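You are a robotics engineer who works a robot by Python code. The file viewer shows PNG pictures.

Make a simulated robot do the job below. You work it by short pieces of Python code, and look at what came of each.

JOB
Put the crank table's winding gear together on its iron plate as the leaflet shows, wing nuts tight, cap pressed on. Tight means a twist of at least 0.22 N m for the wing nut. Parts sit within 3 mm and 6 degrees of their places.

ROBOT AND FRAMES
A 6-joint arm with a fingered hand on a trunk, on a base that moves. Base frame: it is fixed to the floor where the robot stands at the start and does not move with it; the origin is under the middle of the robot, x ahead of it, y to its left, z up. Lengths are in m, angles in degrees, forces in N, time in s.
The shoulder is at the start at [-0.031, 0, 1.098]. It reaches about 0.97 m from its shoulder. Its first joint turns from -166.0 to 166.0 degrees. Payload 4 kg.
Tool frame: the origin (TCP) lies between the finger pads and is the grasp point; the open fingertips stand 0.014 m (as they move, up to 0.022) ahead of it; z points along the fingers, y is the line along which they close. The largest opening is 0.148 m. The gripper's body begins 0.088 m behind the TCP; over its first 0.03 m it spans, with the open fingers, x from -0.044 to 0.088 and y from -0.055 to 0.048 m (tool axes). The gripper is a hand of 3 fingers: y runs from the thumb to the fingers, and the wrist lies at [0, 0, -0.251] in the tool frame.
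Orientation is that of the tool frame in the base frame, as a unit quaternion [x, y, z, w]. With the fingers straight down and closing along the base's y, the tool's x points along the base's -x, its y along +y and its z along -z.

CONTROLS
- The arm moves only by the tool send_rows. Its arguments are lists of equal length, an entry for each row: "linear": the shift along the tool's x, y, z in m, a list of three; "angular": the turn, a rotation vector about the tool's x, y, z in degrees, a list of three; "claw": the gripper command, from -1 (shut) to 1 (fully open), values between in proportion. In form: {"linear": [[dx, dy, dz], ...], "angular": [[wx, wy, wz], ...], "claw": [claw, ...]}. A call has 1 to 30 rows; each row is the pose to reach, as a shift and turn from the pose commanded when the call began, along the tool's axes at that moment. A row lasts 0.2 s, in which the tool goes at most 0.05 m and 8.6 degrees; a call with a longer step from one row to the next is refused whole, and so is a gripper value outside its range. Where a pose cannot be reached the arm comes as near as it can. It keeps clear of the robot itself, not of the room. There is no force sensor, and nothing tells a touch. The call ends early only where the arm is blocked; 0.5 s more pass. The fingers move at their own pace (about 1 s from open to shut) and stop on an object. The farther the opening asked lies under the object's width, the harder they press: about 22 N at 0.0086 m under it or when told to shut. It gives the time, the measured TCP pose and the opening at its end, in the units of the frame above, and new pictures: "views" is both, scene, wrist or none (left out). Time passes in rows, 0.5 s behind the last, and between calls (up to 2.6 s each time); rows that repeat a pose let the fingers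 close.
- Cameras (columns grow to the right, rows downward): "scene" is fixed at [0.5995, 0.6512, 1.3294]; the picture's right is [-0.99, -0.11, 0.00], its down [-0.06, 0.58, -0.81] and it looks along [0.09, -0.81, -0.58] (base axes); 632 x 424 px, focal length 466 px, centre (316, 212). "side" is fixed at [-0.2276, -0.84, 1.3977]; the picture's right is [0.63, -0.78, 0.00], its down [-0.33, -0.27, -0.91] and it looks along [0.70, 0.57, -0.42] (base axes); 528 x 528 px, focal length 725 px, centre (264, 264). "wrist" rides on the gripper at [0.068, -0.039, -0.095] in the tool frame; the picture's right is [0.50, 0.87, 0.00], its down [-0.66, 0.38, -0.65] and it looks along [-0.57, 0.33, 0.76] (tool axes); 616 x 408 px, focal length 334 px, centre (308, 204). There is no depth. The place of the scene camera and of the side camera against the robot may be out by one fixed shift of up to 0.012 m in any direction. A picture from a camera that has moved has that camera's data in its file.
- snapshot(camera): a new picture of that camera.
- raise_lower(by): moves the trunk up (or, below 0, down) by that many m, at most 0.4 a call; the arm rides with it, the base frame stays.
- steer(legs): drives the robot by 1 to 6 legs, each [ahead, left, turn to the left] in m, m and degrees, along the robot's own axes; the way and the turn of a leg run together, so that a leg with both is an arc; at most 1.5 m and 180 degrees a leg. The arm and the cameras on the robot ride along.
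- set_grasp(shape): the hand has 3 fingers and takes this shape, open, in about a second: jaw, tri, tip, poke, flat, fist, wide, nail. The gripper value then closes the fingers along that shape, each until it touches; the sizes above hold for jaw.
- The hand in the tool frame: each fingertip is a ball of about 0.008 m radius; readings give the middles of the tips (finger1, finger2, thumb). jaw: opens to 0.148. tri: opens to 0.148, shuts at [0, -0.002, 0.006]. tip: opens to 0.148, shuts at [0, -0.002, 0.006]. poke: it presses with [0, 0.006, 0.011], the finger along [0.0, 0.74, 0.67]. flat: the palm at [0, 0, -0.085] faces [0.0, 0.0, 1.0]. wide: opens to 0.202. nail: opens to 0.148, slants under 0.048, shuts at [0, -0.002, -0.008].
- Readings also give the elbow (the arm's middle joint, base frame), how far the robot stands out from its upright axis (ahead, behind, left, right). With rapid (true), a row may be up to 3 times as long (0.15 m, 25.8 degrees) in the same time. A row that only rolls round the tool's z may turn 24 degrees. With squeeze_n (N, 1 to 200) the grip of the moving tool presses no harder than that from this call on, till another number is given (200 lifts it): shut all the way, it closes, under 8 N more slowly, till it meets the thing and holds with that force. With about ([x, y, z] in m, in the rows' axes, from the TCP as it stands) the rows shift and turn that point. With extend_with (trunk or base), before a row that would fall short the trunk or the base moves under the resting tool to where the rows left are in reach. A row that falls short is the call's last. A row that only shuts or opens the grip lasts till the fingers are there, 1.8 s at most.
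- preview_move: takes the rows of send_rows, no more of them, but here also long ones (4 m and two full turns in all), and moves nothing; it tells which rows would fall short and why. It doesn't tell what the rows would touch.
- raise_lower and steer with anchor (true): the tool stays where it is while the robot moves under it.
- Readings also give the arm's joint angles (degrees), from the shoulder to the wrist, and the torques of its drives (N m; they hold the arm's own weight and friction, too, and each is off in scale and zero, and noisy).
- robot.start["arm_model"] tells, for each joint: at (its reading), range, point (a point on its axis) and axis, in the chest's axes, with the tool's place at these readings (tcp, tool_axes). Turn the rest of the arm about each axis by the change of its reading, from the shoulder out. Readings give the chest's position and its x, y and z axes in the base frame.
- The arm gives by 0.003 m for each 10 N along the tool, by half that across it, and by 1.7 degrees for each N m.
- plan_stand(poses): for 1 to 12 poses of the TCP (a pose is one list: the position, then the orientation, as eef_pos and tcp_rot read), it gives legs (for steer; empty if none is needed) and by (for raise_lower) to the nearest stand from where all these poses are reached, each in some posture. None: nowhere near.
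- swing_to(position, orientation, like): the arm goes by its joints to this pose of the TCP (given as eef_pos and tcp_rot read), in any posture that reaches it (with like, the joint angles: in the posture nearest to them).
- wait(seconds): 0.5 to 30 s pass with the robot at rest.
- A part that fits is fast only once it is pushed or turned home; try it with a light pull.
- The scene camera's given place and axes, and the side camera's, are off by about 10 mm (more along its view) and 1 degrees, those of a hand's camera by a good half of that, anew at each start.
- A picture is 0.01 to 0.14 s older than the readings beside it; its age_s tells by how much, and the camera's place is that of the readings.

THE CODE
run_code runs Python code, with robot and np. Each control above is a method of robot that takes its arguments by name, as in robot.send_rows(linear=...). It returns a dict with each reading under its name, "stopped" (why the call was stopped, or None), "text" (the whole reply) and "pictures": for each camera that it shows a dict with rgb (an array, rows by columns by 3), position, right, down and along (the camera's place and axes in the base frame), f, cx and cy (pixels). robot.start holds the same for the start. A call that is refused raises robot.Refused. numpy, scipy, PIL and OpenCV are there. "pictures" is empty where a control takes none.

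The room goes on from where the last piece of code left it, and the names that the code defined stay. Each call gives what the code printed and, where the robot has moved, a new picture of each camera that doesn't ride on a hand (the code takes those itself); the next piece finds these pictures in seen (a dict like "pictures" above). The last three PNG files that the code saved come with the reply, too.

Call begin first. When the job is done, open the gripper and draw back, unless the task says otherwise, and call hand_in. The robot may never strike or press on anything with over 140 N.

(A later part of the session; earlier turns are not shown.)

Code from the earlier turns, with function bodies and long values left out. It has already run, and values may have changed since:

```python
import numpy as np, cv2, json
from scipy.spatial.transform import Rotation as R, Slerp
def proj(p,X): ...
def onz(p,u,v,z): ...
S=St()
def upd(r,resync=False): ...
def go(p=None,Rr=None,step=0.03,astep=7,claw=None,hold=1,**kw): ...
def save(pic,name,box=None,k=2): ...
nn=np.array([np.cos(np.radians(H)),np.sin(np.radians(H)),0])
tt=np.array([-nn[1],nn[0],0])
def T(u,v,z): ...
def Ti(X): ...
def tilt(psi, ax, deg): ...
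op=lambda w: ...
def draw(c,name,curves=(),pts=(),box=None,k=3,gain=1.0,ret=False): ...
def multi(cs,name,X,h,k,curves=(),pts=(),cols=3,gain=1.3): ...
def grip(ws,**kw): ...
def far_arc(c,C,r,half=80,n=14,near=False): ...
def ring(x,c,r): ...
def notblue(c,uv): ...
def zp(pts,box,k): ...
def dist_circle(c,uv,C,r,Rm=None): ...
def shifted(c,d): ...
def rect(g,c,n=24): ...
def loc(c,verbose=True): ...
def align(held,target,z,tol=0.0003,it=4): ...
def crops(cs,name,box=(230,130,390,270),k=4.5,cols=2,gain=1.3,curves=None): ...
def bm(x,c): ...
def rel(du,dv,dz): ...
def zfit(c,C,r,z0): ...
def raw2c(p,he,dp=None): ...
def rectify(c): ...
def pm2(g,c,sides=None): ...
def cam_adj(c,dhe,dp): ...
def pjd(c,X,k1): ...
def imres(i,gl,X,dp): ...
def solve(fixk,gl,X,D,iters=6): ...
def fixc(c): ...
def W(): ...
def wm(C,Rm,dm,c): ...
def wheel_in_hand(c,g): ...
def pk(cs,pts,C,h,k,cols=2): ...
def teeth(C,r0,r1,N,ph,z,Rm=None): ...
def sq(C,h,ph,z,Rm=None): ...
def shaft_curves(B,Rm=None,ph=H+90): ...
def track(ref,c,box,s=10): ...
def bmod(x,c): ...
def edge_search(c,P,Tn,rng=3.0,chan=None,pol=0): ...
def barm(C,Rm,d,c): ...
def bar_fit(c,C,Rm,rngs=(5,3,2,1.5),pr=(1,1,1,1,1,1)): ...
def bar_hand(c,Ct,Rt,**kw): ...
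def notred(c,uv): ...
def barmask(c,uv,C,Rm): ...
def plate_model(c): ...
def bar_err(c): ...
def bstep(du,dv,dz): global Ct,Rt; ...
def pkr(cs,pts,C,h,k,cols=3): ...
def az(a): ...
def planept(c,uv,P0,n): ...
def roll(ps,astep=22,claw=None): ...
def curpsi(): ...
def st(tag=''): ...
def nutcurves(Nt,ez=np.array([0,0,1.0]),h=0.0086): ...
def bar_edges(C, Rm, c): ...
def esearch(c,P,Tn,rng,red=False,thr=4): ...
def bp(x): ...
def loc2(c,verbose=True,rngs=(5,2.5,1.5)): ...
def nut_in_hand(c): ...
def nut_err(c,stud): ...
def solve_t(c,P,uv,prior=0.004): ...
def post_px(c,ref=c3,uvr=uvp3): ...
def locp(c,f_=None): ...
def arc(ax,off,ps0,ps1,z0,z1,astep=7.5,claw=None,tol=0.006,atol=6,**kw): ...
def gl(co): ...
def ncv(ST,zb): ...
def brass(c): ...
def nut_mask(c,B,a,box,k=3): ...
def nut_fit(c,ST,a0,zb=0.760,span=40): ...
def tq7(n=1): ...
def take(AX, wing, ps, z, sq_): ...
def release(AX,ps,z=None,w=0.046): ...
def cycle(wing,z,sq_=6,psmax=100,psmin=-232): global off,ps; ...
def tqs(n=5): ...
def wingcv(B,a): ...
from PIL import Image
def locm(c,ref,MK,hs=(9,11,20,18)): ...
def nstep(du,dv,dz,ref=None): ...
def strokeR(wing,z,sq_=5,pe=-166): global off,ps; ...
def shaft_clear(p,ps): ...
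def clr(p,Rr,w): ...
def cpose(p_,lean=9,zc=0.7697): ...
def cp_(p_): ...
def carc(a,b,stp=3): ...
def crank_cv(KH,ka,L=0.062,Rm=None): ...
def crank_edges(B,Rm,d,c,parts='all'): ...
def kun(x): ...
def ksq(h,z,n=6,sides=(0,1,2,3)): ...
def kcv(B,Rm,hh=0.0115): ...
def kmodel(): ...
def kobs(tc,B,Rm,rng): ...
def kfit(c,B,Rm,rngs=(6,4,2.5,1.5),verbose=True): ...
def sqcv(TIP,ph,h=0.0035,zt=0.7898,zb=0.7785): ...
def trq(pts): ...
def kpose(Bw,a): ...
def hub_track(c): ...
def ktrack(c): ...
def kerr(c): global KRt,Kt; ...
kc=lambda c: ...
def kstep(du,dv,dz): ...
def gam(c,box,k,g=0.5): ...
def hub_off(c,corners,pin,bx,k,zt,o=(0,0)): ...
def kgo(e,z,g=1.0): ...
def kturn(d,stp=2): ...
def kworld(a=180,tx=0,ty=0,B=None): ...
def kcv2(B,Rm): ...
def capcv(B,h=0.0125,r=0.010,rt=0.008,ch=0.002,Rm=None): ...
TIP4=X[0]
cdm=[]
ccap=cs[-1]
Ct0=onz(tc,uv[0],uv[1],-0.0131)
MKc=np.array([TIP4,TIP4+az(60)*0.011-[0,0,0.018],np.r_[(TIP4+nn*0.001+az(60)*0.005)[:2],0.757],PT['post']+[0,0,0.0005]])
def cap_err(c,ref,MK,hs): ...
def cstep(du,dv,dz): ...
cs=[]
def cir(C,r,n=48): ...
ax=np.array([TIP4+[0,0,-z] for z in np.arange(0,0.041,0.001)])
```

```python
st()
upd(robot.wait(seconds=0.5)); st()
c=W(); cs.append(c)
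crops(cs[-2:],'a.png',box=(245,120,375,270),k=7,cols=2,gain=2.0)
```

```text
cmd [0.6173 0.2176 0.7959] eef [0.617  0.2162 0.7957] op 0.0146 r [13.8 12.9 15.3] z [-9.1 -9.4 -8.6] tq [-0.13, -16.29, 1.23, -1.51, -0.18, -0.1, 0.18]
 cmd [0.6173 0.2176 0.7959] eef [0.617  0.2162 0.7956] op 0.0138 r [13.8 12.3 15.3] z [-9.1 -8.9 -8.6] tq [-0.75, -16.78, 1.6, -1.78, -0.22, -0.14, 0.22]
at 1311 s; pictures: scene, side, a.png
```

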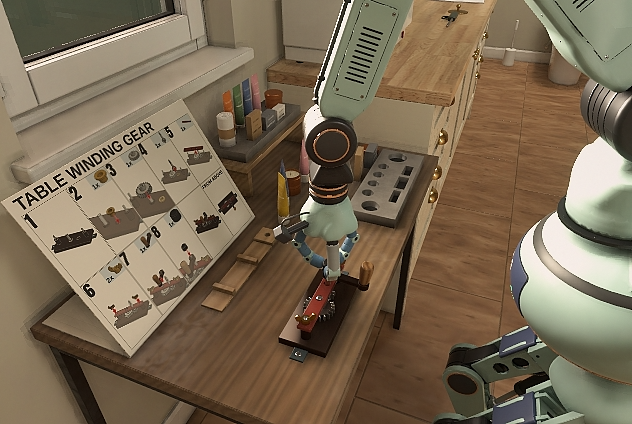

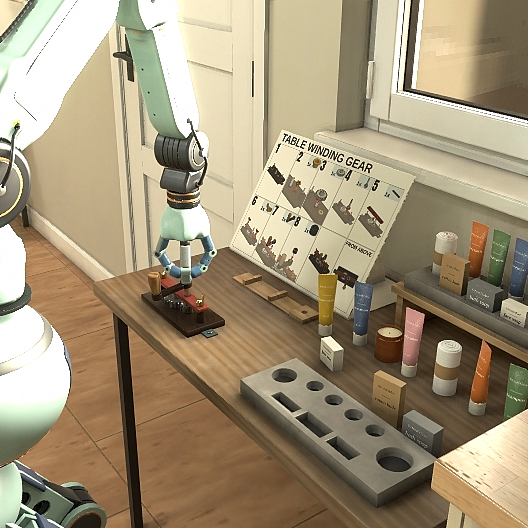

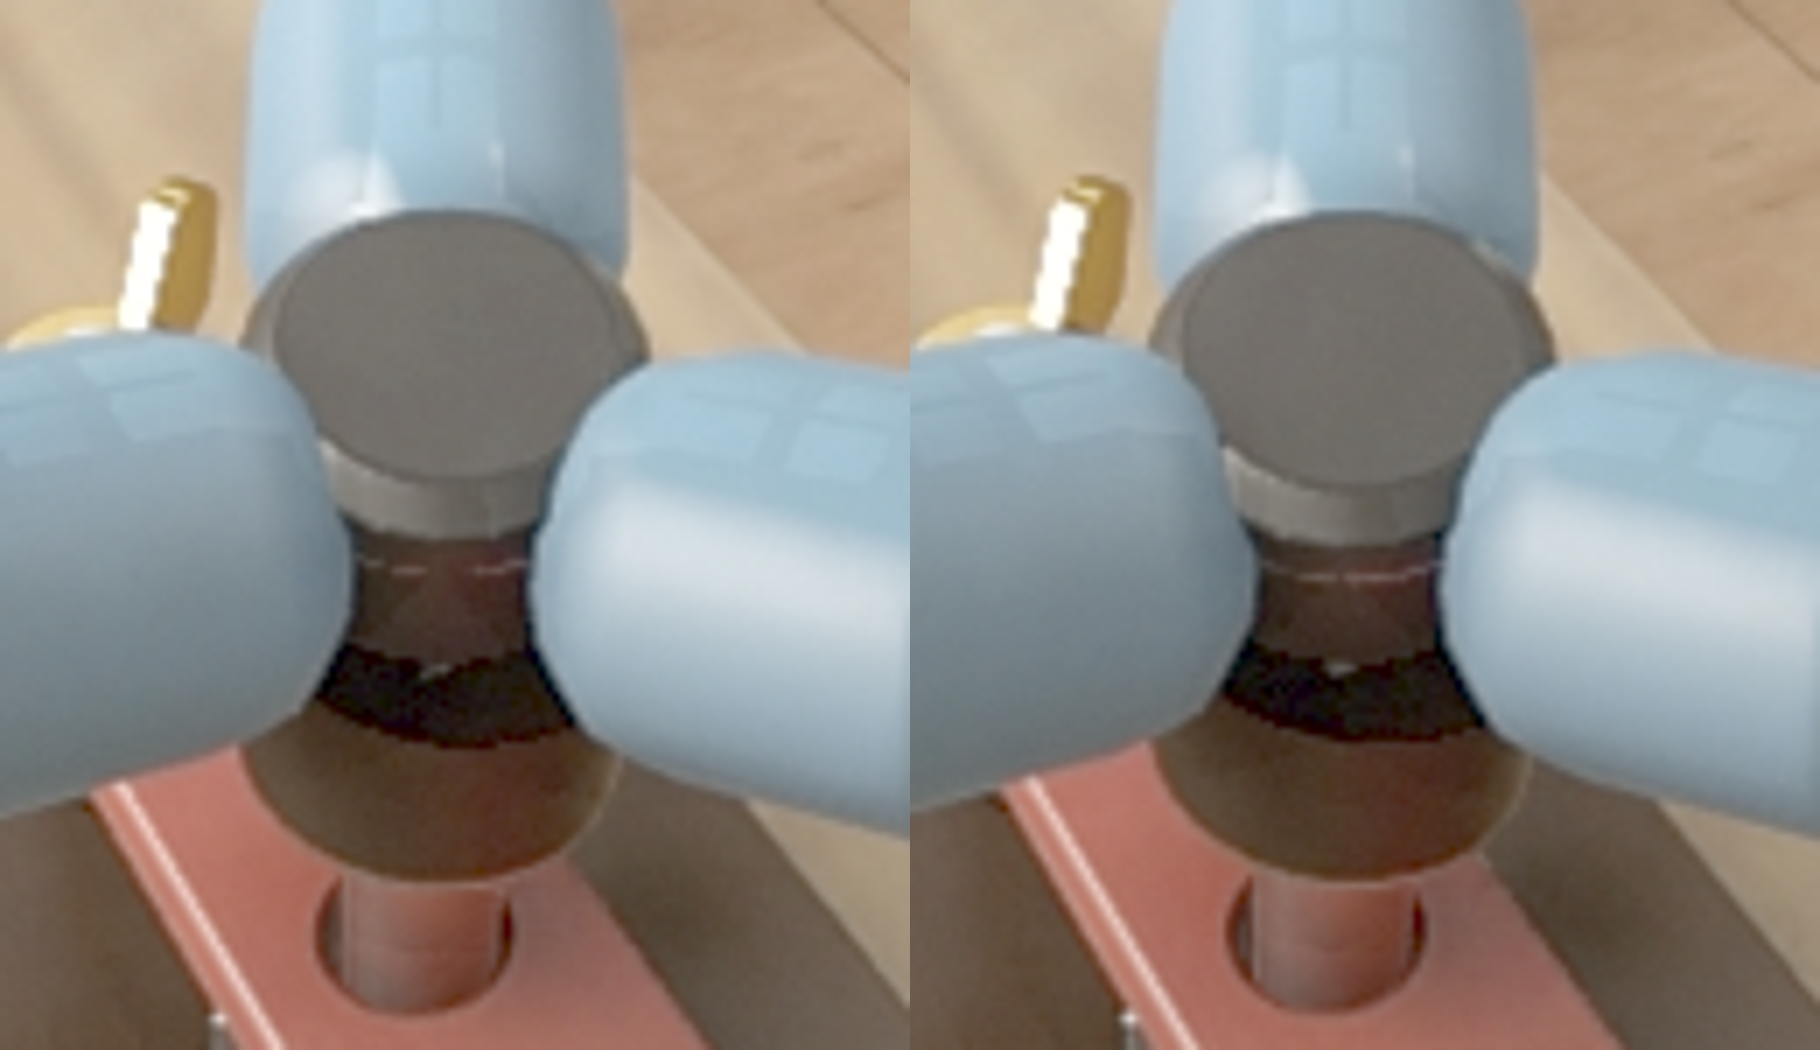

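```python
cs2=[]
go(S.p+np.array([0,0,-0.003]),S.R,step=0.005,hold=0); cs2.append(W()); st()
go(S.p+az(-120)*0.0005,S.R,step=0.005,hold=0,claw=op(0.019)); cs2.append(W()); st()
upd(robot.wait(seconds=0.5)); cs2.append(W()); st()
crops(cs2,'a.png',box=(265,140,355,270),k=7,cols=3,gain=2.0)
```

```text
cmd [0.6173 0.2176 0.7929] eef [0.618  0.2166 0.7929] op 0.0138 r [13.8 12.3 15.3] z [-9.1 -8.9 -8.6] tq [-0.68, -16.23, 1.5, -2.22, -0.08, -0.23, 0.14]
 cmd [0.617  0.2172 0.7929] eef [0.6177 0.2165 0.7929] op 0.0185 r [17.3 16.6 17.1] z [-9.5 -8.3 -8.2] tq [-1.08, -16.43, 1.72, -1.43, -0.04, -0.09, 0.1]
 cmd [0.617  0.2172 0.7929] eef [0.6177 0.2165 0.793 ] op 0.0192 r [17.9 17.1 17.1] z [-7.3 -8.9 -8.2] tq [-1.29, -16.49, 2.0, -1.66, -0.13, -0.16, 0.1]
at 1313 s; pictures: scene, side, a.png
```

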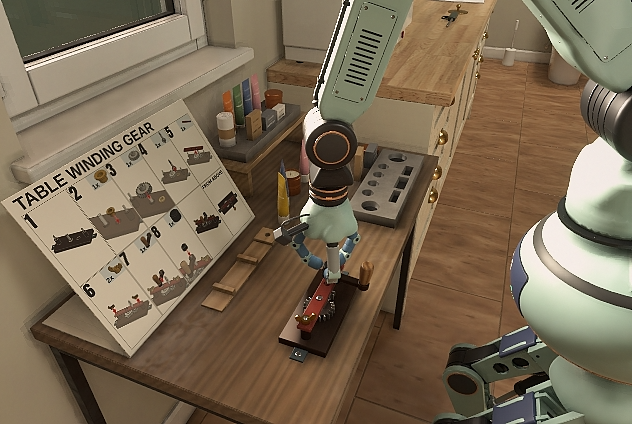

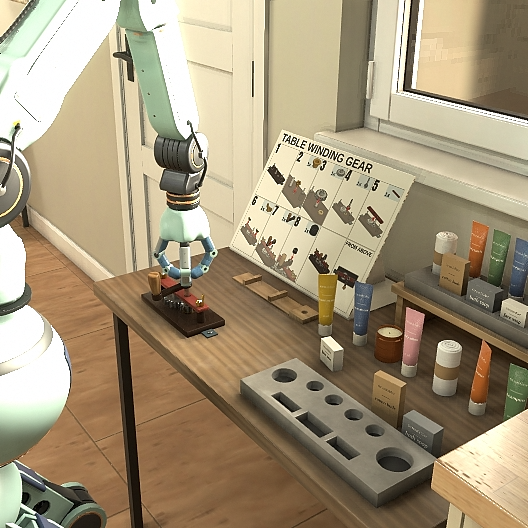

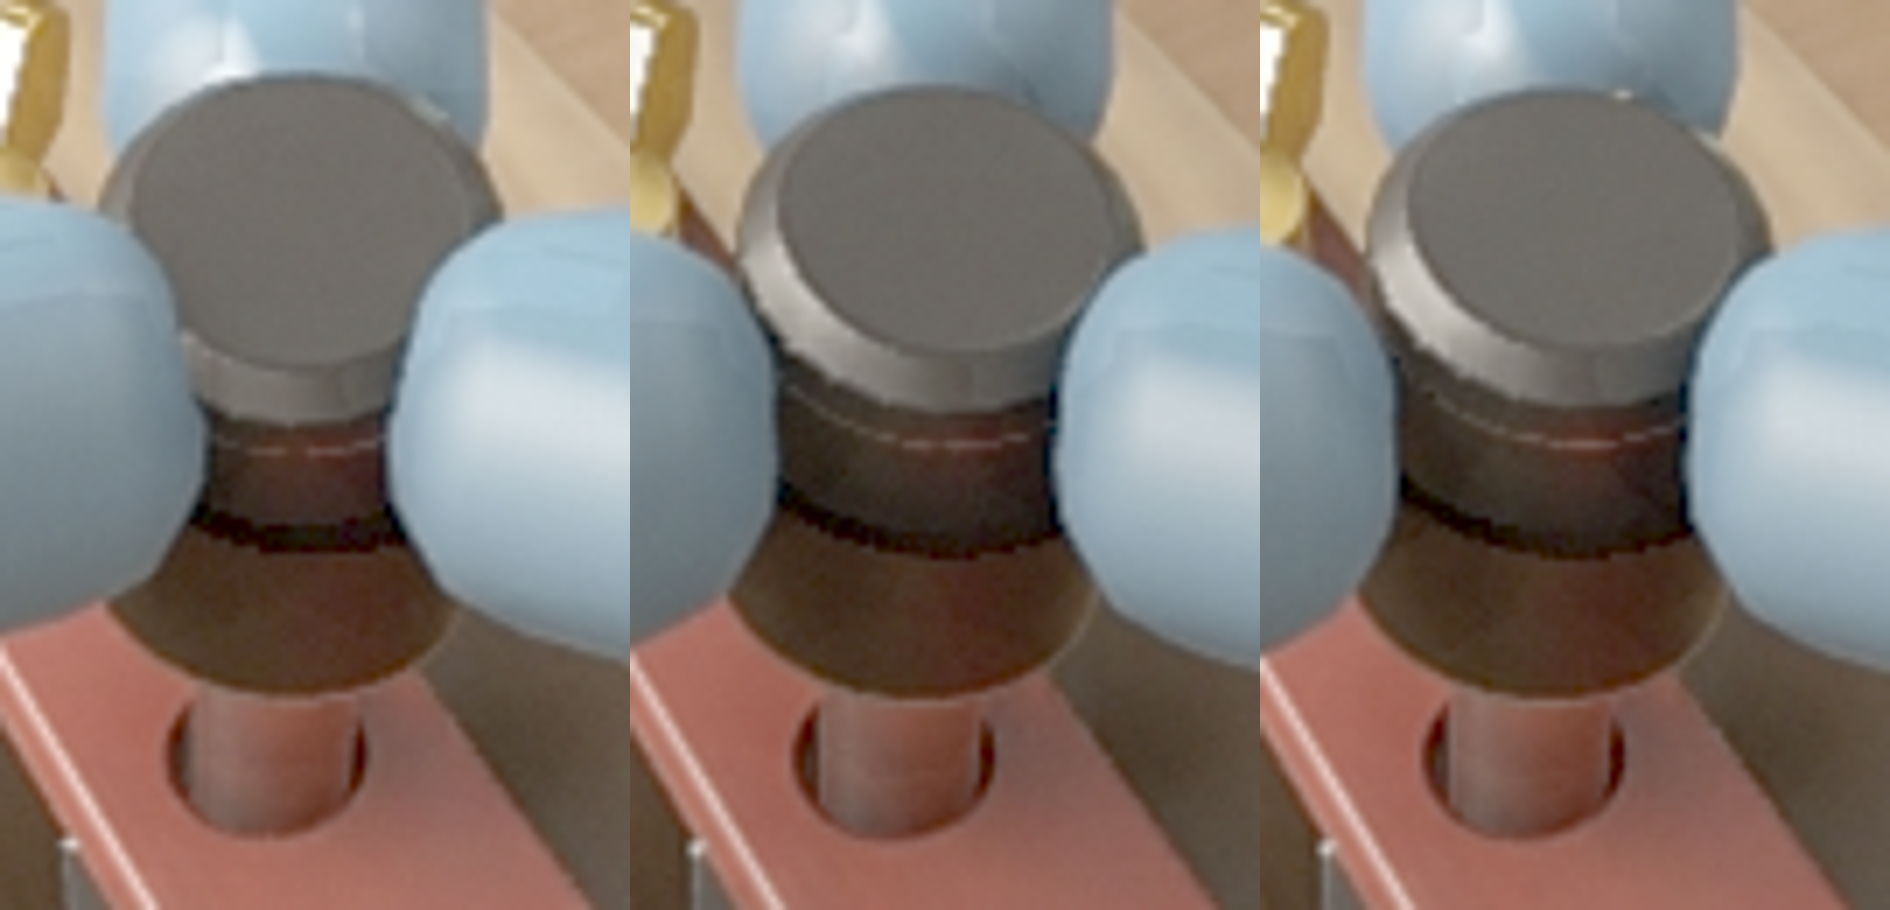

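```python
from scipy.ndimage import map_coordinates, gaussian_filter
from scipy.optimize import least_squares
def cap_pts(x,dims,cam_az):
    # x: top centre (3), tilt rotvec (2, rad); dims rt,r,ch,h
    rt,r,ch,h=dims; Rm=R.from_rotvec([x[3],x[4],0]); out=[]
    for rad,z,angs in ((rt,0,np.arange(0,360,10)),(r,-ch,np.r_[np.arange(-30,31,10),[-100,-110,-120,100,110,120]]),(r,-h,np.arange(-30,31,7.5))):
        P=[];Tn=[]
        for a in angs:
            d=az(cam_az+a); t_=az(cam_az+a+90)
            P.append(x[:3]+Rm.apply(rad*d+[0,0,z])); Tn.append(Rm.apply(t_))
        out.append((np.array(P),np.array(Tn)))
    return np.vstack([o[0] for o in out]),np.vstack([o[1] for o in out])
def capfit(c,x0,dims=(0.008,0.010,0.002,0.0128),cam_az=None,w=(3,2,1.5,1.5),free_dims=False):
    g=gaussian_filter(((c['rgb'].astype(float).mean(2))/255)**0.5,0.5); x=np.array(x0,float); dims=np.array(dims)
    if cam_az is None:
        d=c['position']-x[:3]; cam_az=np.degrees(np.arctan2(d@tt,d@nn))
    for ww in w:
        P,Tn=cap_pts(x,dims,cam_az); uv=proj(c,P); t2=proj(c,P+Tn*1e-4)-uv; n=np.c_[-t2[:,1],t2[:,0]]; n/=np.linalg.norm(n,axis=1)[:,None]
        s=np.arange(-ww,ww+.01,0.1); smp=lambda o:map_coordinates(g,[uv[:,1,None]+n[:,1,None]*(s+o),uv[:,0,None]+n[:,0,None]*(s+o)],order=3)
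        G=np.abs(smp(.5)-smp(-.5)); k=G.argmax(1); ok=(k>0)&(k<len(s)-1)&(G.max(1)>0.012); E=uv+n*s[k][:,None]
        def res(y):
            dd=dims if not free_dims else np.r_[y[5:8],dims[3]]
            return (((proj(c,cap_pts(y[:5],dd,cam_az)[0])-E)*n).sum(1))[ok]
        r_=least_squares(res,x if not free_dims else np.r_[x,dims[:3]],loss='soft_l1',f_scale=0.25,x_scale=[1e-3]*3+[0.05]*2+([1e-3]*3 if free_dims else []))
        x=r_.x[:5]
        if free_dims: dims=np.r_[r_.x[5:8],dims[3]]
    Rm=R.from_rotvec([x[3],x[4],0]); axv=Rm.apply([0,0,1]); B=x[:3]-axv*dims[3]
    return dict(x=x,B=B,Rm=Rm,ax=axv,rms=np.sqrt(np.mean(r_.fun**2)),n=ok.sum(),dims=dims,E=E[ok])
def capshow(f):
    e=f['B']-TIP4; t=f['x'][:3]-TIP4
    print('bottom-tip',np.round(np.array([e@nn,e@tt,e[2]])*1e3,1),'top-tip',np.round(np.array([t@nn,t@tt,t[2]])*1e3,1),'lean u,v',np.round(np.degrees([f['ax']@nn,f['ax']@tt]),1),'rms %.2f n %d'%(f['rms'],f['n']))
x0=np.r_[ccap['tp']+ccap['tR'].apply(Ct0),0,0]
f0=capfit(ccap,x0); print(np.round(ccap['tR'].inv().apply(f0['x'][:3]-ccap['tp'])*1e3,1),np.round(np.degrees([f0['ax']@nn,f0['ax']@tt]),1),f0['rms'],f0['n'])
F=[]
cc=[cs[0]]+[locm(c,cdm[1],MKc[1:],(16,14,16)) for c in (cs2[0],cs2[2])]
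for c,(lean,dz) in zip(cc,((0,0),(0.18,0),(0.1,-0.002))):
    tc=c['tp']+c['tR'].apply(Ct0)+[0,0,dz]
    rv=np.cross([0,0,1],az(60))*lean
    uv={0:(307,168),0.18:(307.5,171),0.1:(309,170.5)}[lean]
    tc=onz(c,uv[0],uv[1],tc[2])
    f=capfit(c,np.r_[tc,rv[:2]]); F.append(f); capshow(f)
ims=[draw(c,None,capcv(f['B'],0.0128,Rm=f['Rm']),box=(265,140,355,270),k=7,gain=2,ret=True) for c,f in zip(cc,F)]
Image.fromarray(np.hstack(ims)).save('a.png')
```

```text
[  0.   -0.4 -13.4] [0.5 0.1] 0.5016158208306126 55
   locm q [0.65, np.float32(0.79514897), np.float32(0.79642284)] res [ 1.   0.1 -0.8  0. ] tp [0.6168 0.2175 0.7958] read [0.6166 0.2167 0.7932]
   locm q [0.63, np.float32(0.827697), np.float32(0.8219346)] res [ 1.   0.1 -0.8  0. ] tp [0.6168 0.2175 0.7958] read [0.6162 0.2165 0.7932]
bottom-tip [0.7 1.  1.6] top-tip [ 0.6  1.  14.4] lean u,v [-0.5 -0. ] rms 0.48 n 54
bottom-tip [2.1 5.9 4. ] top-tip [ 3.5  7.3 16.6] lean u,v [6.1 6.2] rms 0.51 n 40
bottom-tip [ 0.1 -0.3 -2.5] top-tip [-0.1  1.6 10.2] lean u,v [-1.1  8.6] rms 0.43 n 52
at 1313 s; pictures: a.png
```

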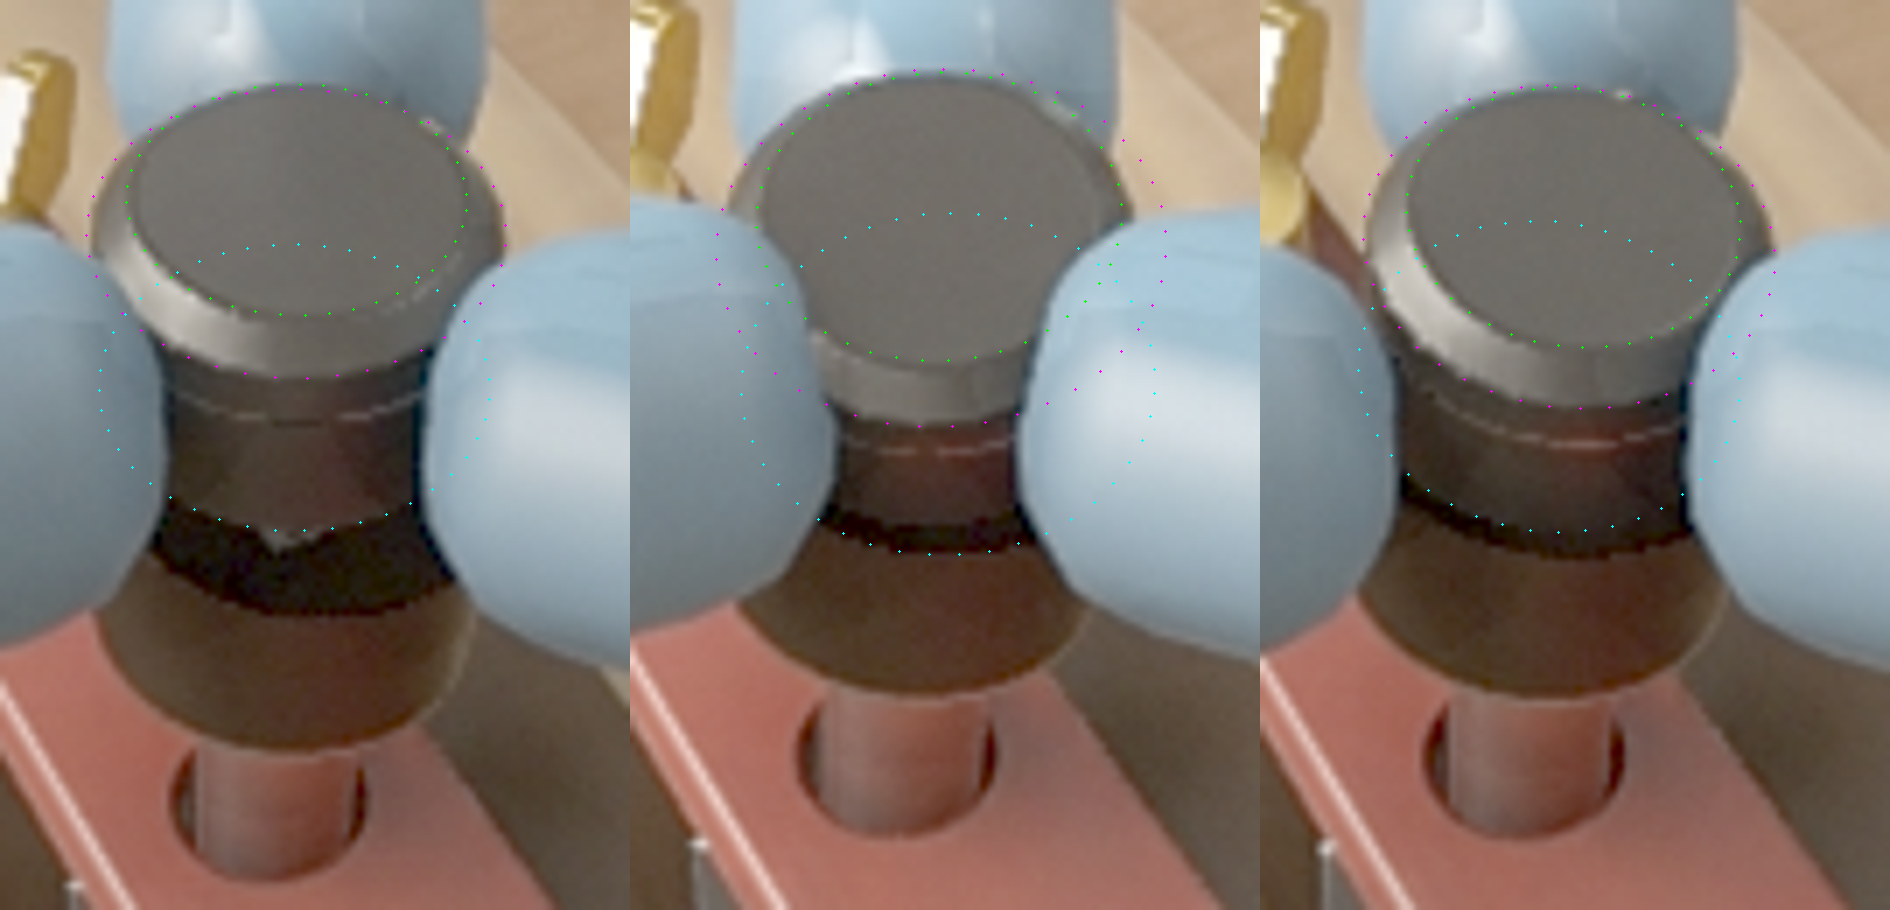

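```python
grip([0.0235,0.0235]); c1=W(); st()
grip([0.028,0.032,0.032]); c2=W(); st()
ims=[]
x=F[-1]['x']
for c in (c1,c2):
    x_=x.copy(); x_[:3]+=c['tp']-cc[-1]['tp']
    f=capfit(c,x_); capshow(f); ims.append(draw(c,None,capcv(f['B'],0.0128,Rm=f['Rm']),box=(255,140,365,270),k=7,gain=2,ret=True))
Image.fromarray(np.hstack(ims)).save('a.png')
```

```text
cmd [0.617  0.2172 0.7929] eef [0.6177 0.2165 0.793 ] op 0.0237 r [20.3 19.9 20.4] z [-8.1 -8.6 -9.1] tq [-0.71, -16.16, 1.49, -2.12, -0.09, -0.26, 0.1]
 cmd [0.617  0.2172 0.7929] eef [0.6177 0.2165 0.793 ] op 0.0311 r [24.  23.5 23.1] z [-8.4 -8.3 -8.1] tq [-0.76, -16.46, 1.42, -1.82, -0.15, -0.11, 0.16]
bottom-tip [ 0.  -0.9 -6.7] top-tip [-1.3 -0.4  6. ] lean u,v [-6.   2.2] rms 0.51 n 47
bottom-tip [ 0.8  0.8 -5.2] top-tip [-0.8  0.5  7.5] lean u,v [-7.2 -1.3] rms 0.55 n 55
at 1315 s; pictures: scene, side, a.png
```

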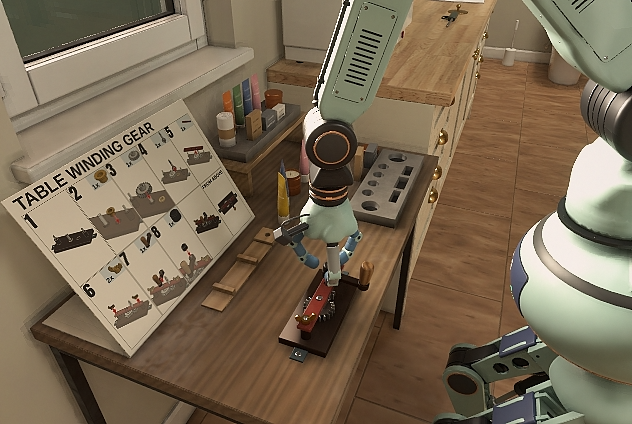

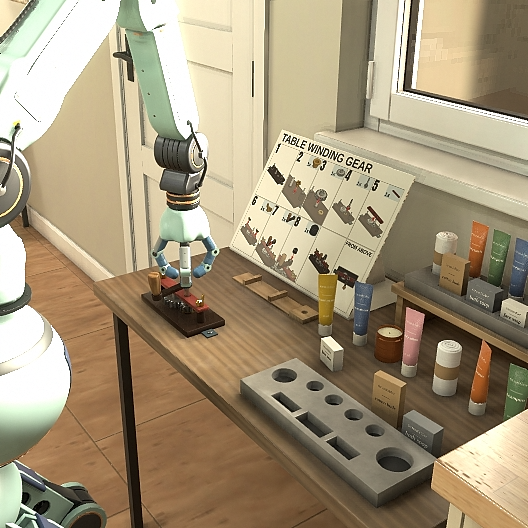

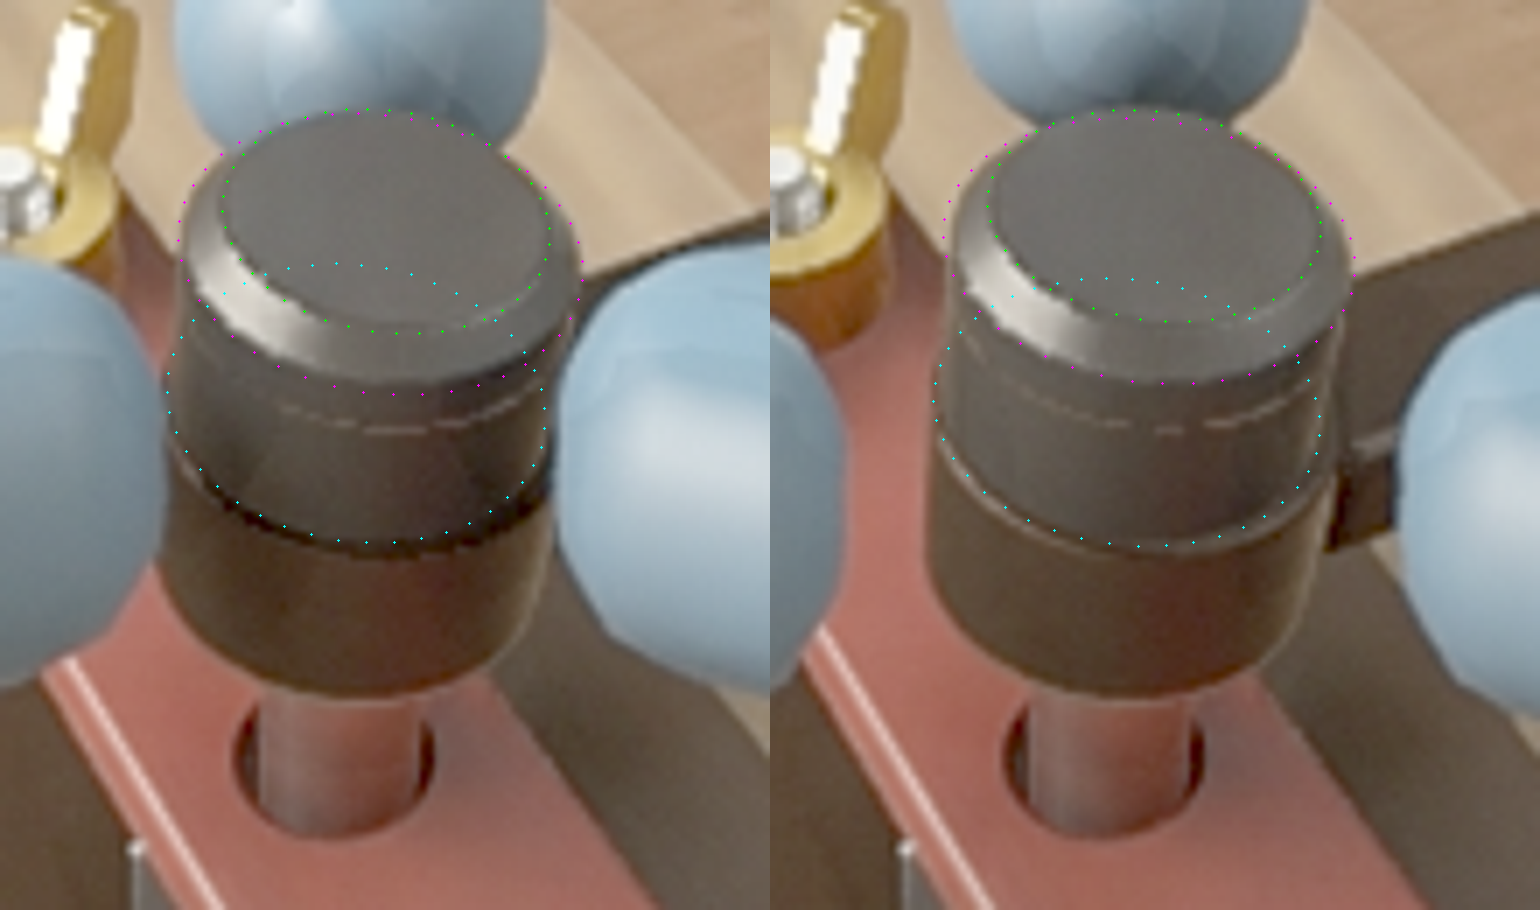

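```python
grip([0.038])
go(S.p+[0,0,0.03],S.R,step=0.01,hold=0)
go(np.r_[S.p[:2],0.89],S.R,step=0.025)
upd(robot.set_grasp(shape='jaw')); S.claw=1
grip([0.09,0.09],squeeze_n=20)
go(T(0.595,0.285,0.89),tilt(-135.5,'p',-36))
go(T(0.595,0.285,0.825),S.R,step=0.02,hold=2); st()
cA=W()
save(cA,'w.png',None,2)
multi([cA],'a.png',TIP4-[0,0,0.008],45,10,cols=1,gain=2)
```

```text
cmd [0.595 0.285 0.825] eef [0.5953 0.2822 0.8253] op 0.0903 r [53.1 53.5 53. ] z [5. 6. 6.] tq [-1.59, -19.59, 1.41, -1.98, -0.36, 0.3, 0.08]
at 1324 s; pictures: scene, side, w.png, a.png
```

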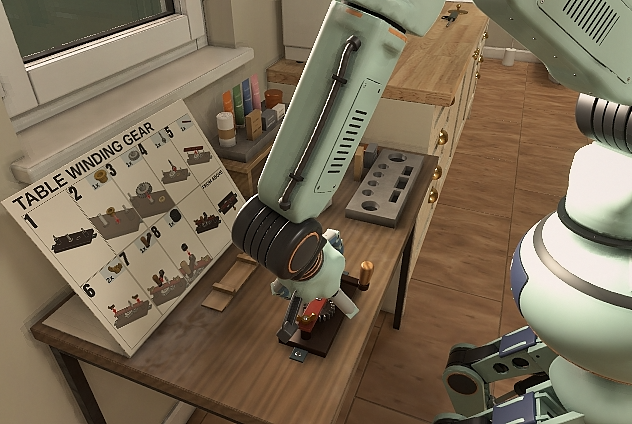

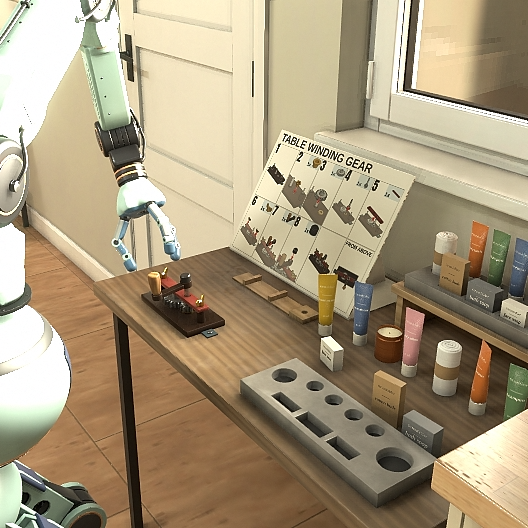

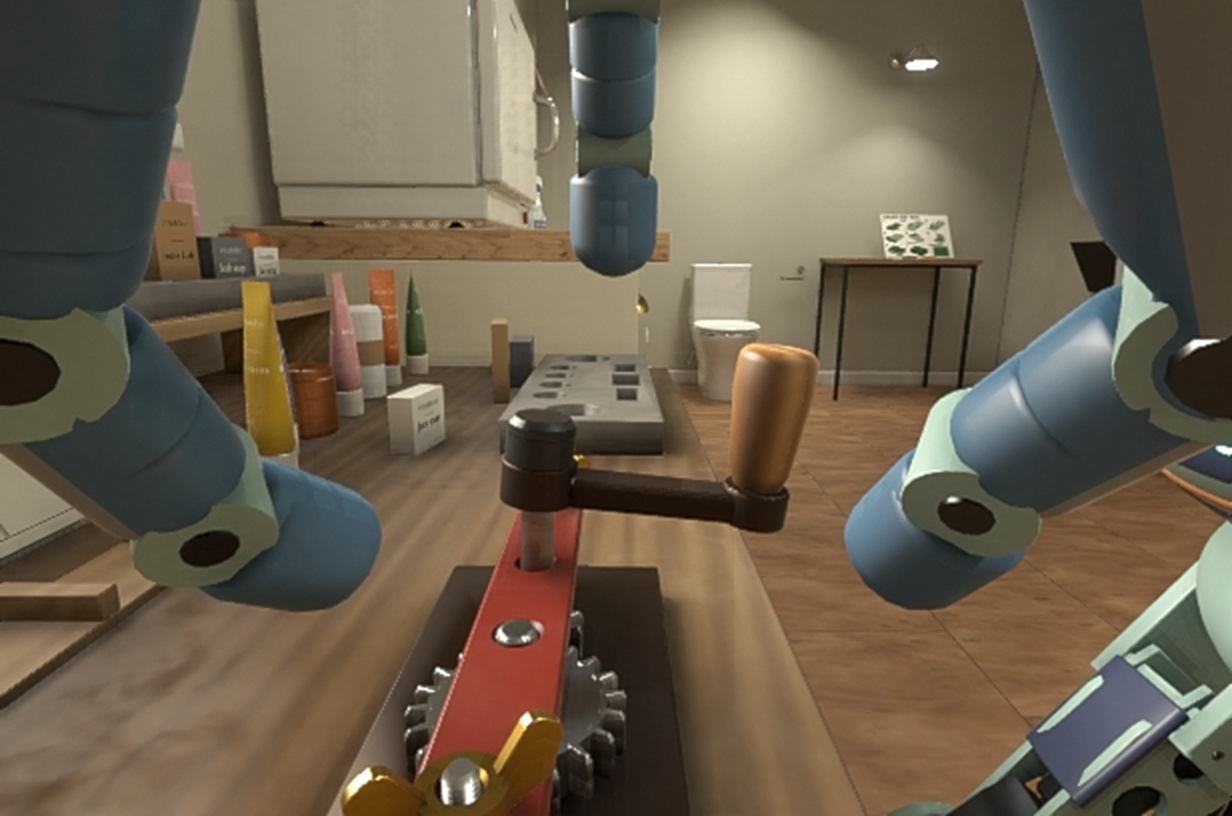

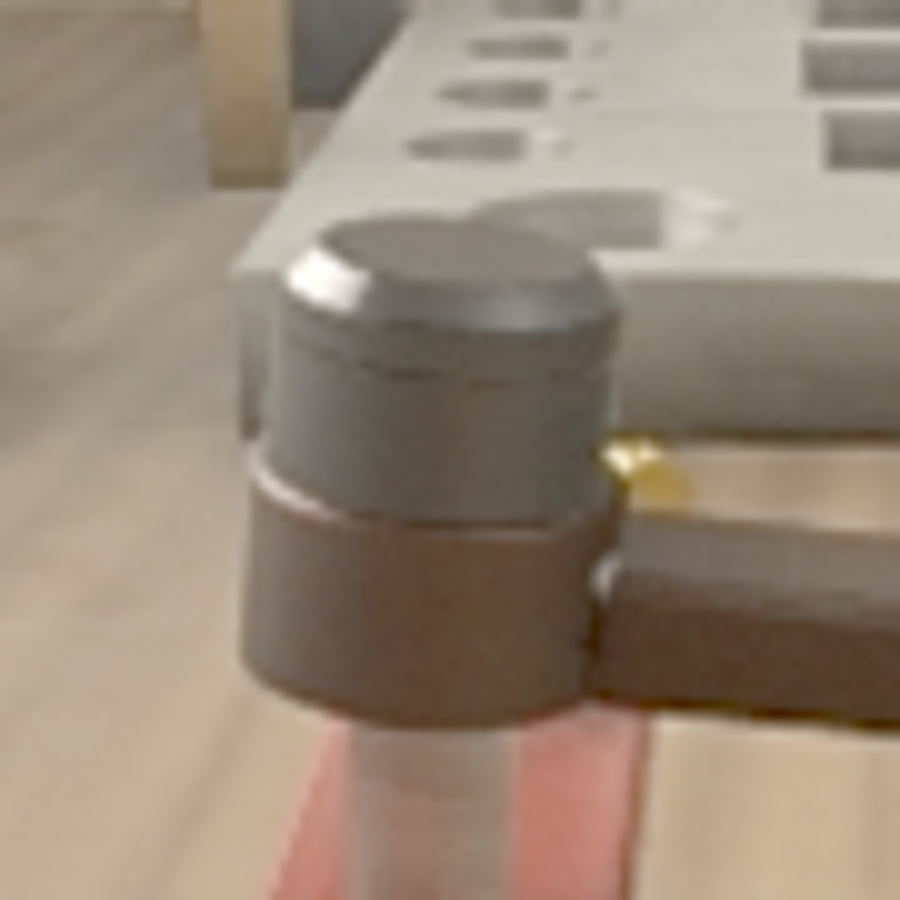

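```python
uv=np.array([271.0,209.5])
d=cA['along']+cA['right']*(uv[0]-cA['cx'])/cA['f']+cA['down']*(uv[1]-cA['cy'])/cA['f']
s=((TIP4-cA['position'])@tt)/(d@tt); X=cA['position']+s*d; print(Ti(X))
go(T(0.595,0.285,0.89),S.R,step=0.025)
go(T(0.617,0.2172,0.89),-165.5)
grip([0,0,0],squeeze_n=15)
go(T(0.617,0.2172,0.84),S.R,step=0.02,hold=0)
go(T(0.617,0.2172,0.826),S.R,step=0.007,hold=2); st()
cB=W(); t0=tqs(6); print(t0)
tips=np.array(S.last['fingertips']); print(tips)
a=np.radians(np.arange(0,360,10))
ctr=cB['tp']+cB['tR'].apply([0,0,0.0147])
line=np.array([cB['tp']+cB['tR'].apply([0,0,z]) for z in np.arange(0.0147,0.03,0.001)])
multi([cB],'a.png',X,70,7,cols=1,gain=2,curves=capcv(X-[0,0,0.0128],0.0128)+[line])
```

```text
[0.6163 0.2161 0.8013]
 cmd [0.617  0.2172 0.826 ] eef [0.6179 0.2141 0.8241] op 0.0 r [8.1 5.9 4.7] z [5.  7.3 6.1] tq [-0.45, -15.13, 1.73, -1.59, -0.09, -0.23, 0.2]
[ -0.98 -15.3    1.56  -2.13  -0.09  -0.18   0.14]
[[ 0.0071  0.004   0.005 ]
 [-0.0047  0.0036  0.0073]
 [-0.0006 -0.0047  0.0061]]
at 1336 s; pictures: scene, side, a.png
```

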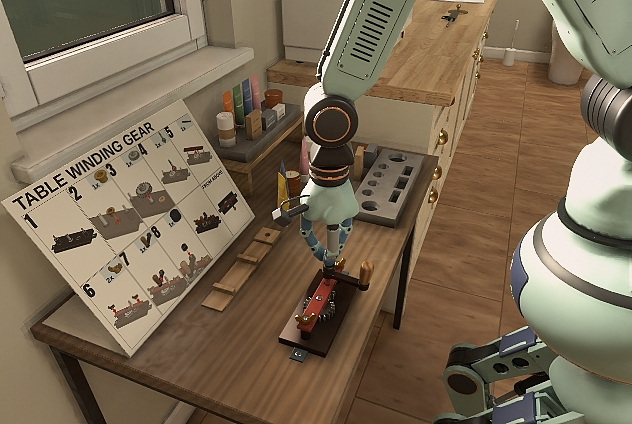

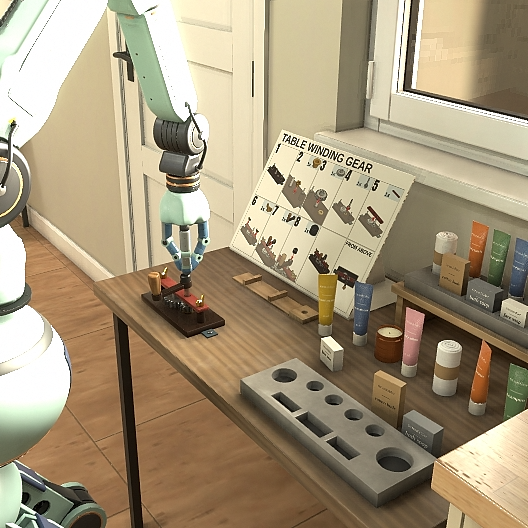

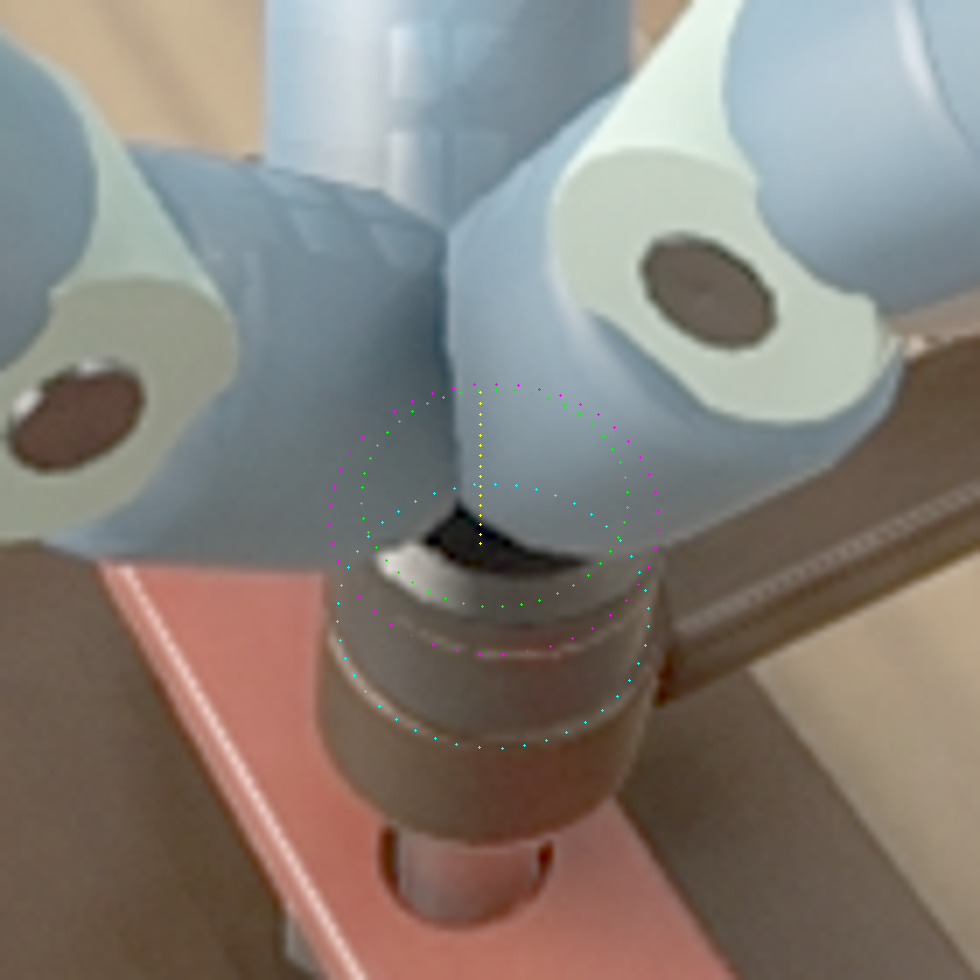

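```python
go(S.p+nn*0.0012+tt*0.0007,S.R,hold=1)
ps=[]
for z in (0.8225,0.820,0.8175,0.815):
    go(np.r_[S.p[:2],z],S.R,step=0.0025,hold=1,tol=0.015); t=tqs(3); st(); print('   ',t,'F~%.1f'%((t[1]-t0[1])/0.42)); ps.append(W())
crops(ps,'a.png',box=(250,170,370,290),k=6,cols=2,gain=2)
```

```text
cmd [0.6182 0.2179 0.8225] eef [0.6189 0.2149 0.8219] op 0.0 r [8.1 5.9 4.7] z [5.  7.3 6.1] tq [-1.22, -15.59, 1.55, -2.26, -0.1, -0.02, 0.18]
    [ -1.26 -15.77   1.54  -2.23  -0.07  -0.08   0.16] F~-1.1
 cmd [0.6182 0.2179 0.82  ] eef [0.6187 0.2155 0.8195] op 0.0 r [8.1 5.9 4.7] z [5.  7.3 6.1] tq [-0.56, -15.01, 2.22, -1.97, -0.14, -0.07, 0.16]
    [ -0.99 -15.19   2.13  -1.9   -0.16  -0.12   0.1 ] F~0.3
 cmd [0.6182 0.2179 0.8175] eef [0.6184 0.2155 0.8195] op 0.0 r [8.  5.4 4.7] z [5.4 6.4 6.1] tq [-0.78, -13.4, 2.01, -1.93, -0.01, -0.13, 0.14]
    [ -0.94 -13.24   1.59  -1.44  -0.09  -0.12   0.18] F~4.9
 cmd [0.6182 0.2179 0.815 ] eef [0.6203 0.2152 0.818 ] op 0.0 r [8.  5.4 4.7] z [5.4 6.4 6.1] tq [-1.2, -11.07, 2.29, -0.32, 0.05, -0.18, 0.1]
    [ -1.27 -11.37   2.04  -0.31   0.02  -0.11   0.13] F~9.4
at 1343 s; pictures: scene, side, a.png
```

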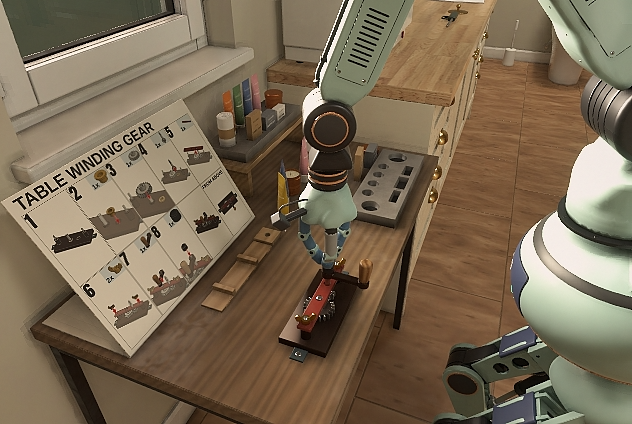

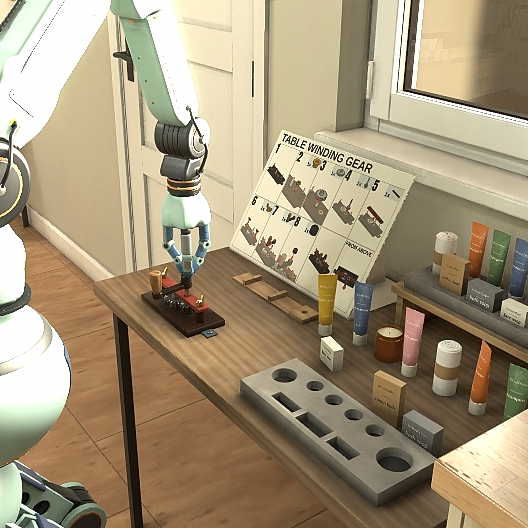

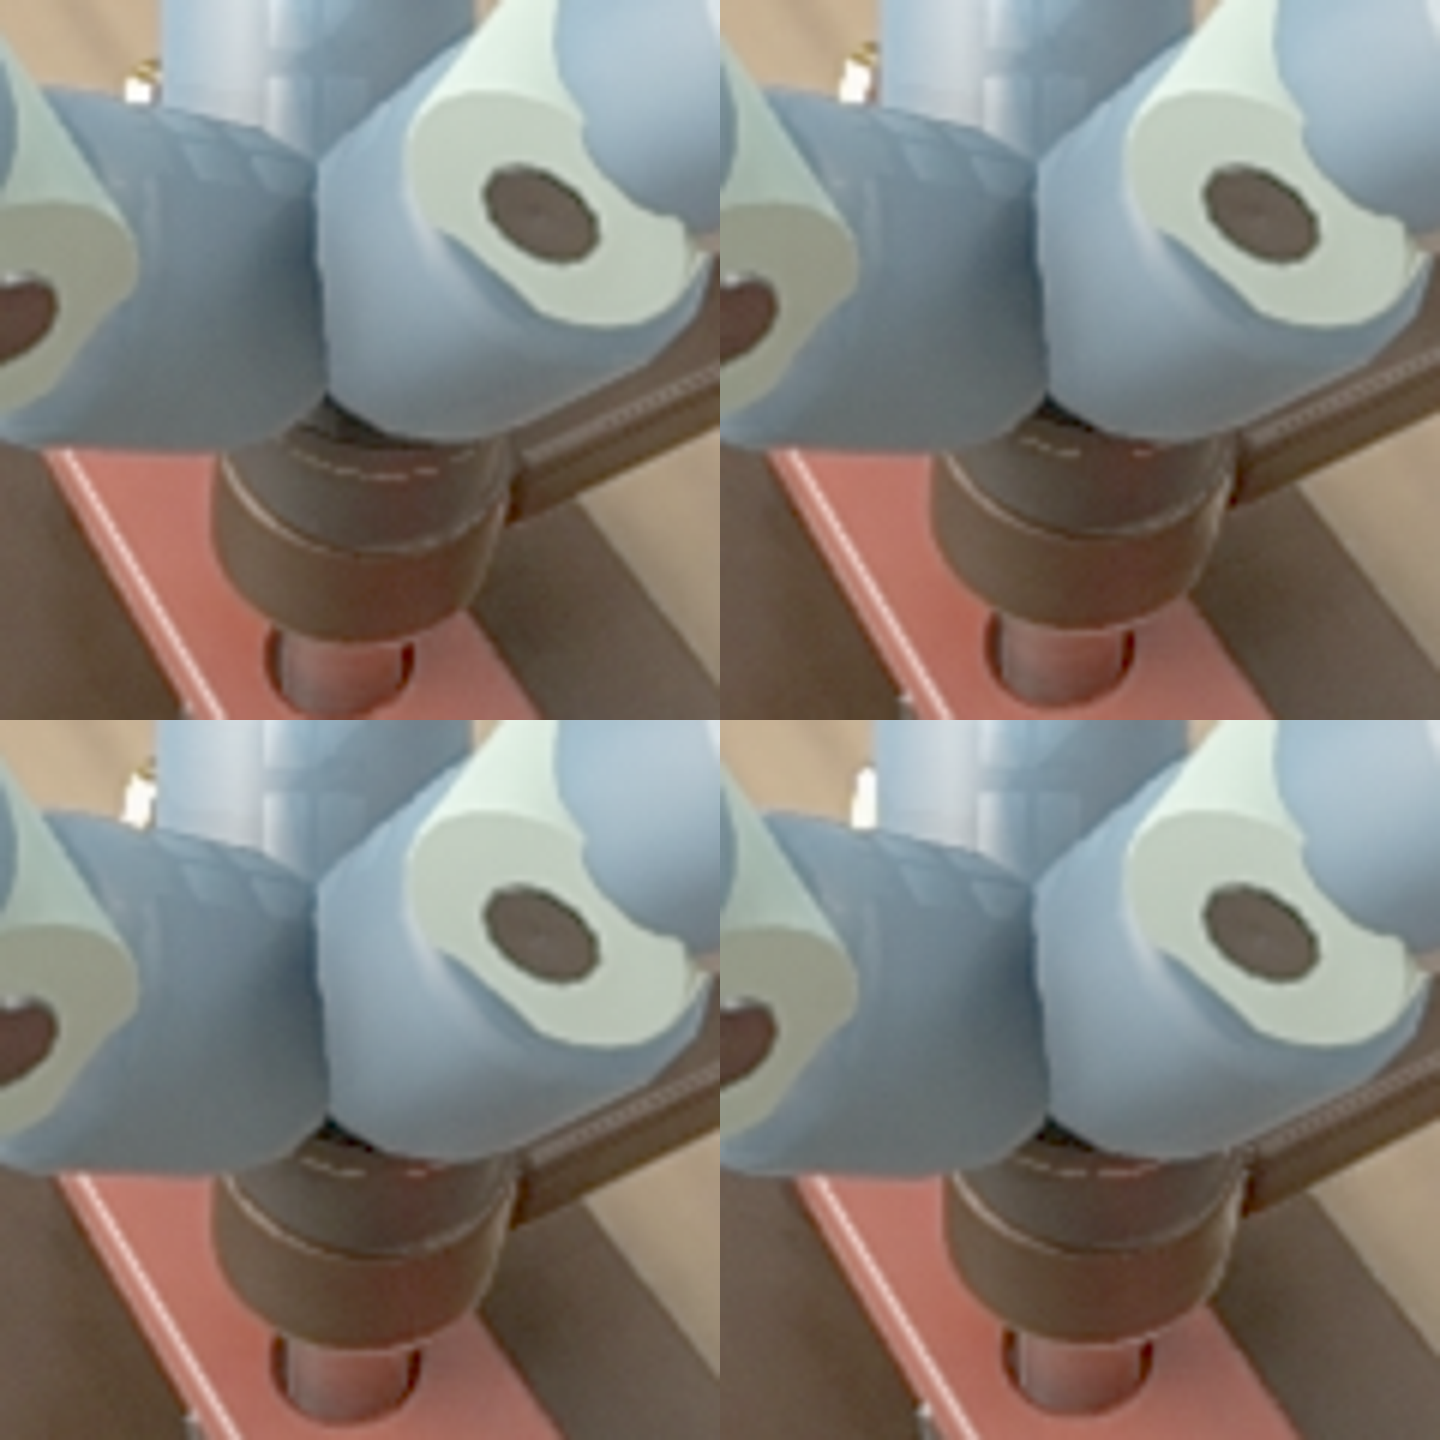

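```python
ps2=[]
for z in (0.8125,0.810,0.8075,0.805):
    e=Ti(np.array(S.last['eef_pos'])); du=np.clip(-(e[0]-0.6190)*0.6,-0.0012,0)
    go(np.r_[(S.p+nn*du)[:2],z],S.R,step=0.003,hold=1,tol=0.02); t=tqs(2); st(); Fz=(t[1]-t0[1])/0.42; print('   ',t,'F~%.1f'%Fz); ps2.append(W())
    if Fz>32: break
crops(ps2,'a.png',box=(250,170,370,290),k=6,cols=2,gain=2)
```

```text
cmd [0.6174 0.2179 0.8125] eef [0.6189 0.216  0.8181] op 0.0 r [8.8 6.2 4.7] z [6.2 5.9 6.1] tq [-1.24, -8.49, 1.48, 1.73, 0.09, 0.16, 0.19]
    [-1.42 -8.28  1.74  1.74  0.03  0.18  0.2 ] F~16.7
 cmd [0.6174 0.2179 0.81  ] eef [0.619  0.2162 0.8179] op 0.0 r [8.8 6.2 4.7] z [6.2 5.9 6.1] tq [-1.68, -6.07, 1.64, 1.81, 0.19, 0.1, 0.06]
    [-1.62 -6.36  1.69  1.92  0.16  0.12  0.14] F~21.3
 cmd [0.6174 0.2179 0.8075] eef [0.6207 0.2162 0.8165] op 0.0 r [8.8 6.2 4.7] z [6.2 5.9 6.1] tq [-1.19, -3.26, 1.59, 3.52, 0.04, 0.07, 0.01]
    [-1.04 -3.44  1.49  3.3   0.08  0.12  0.06] F~28.2
 cmd [0.6164 0.2179 0.805 ] eef [0.6174 0.2164 0.8172] op 0.0 r [9.3 7.  3.8] z [6.  4.6 4.7] tq [-0.34, -0.15, 1.77, 4.59, 0.02, 0.43, 0.06]
    [-0.67 -0.16  1.71  5.14  0.04  0.48  0.06] F~36.0
at 1347 s; pictures: scene, side, a.png
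```

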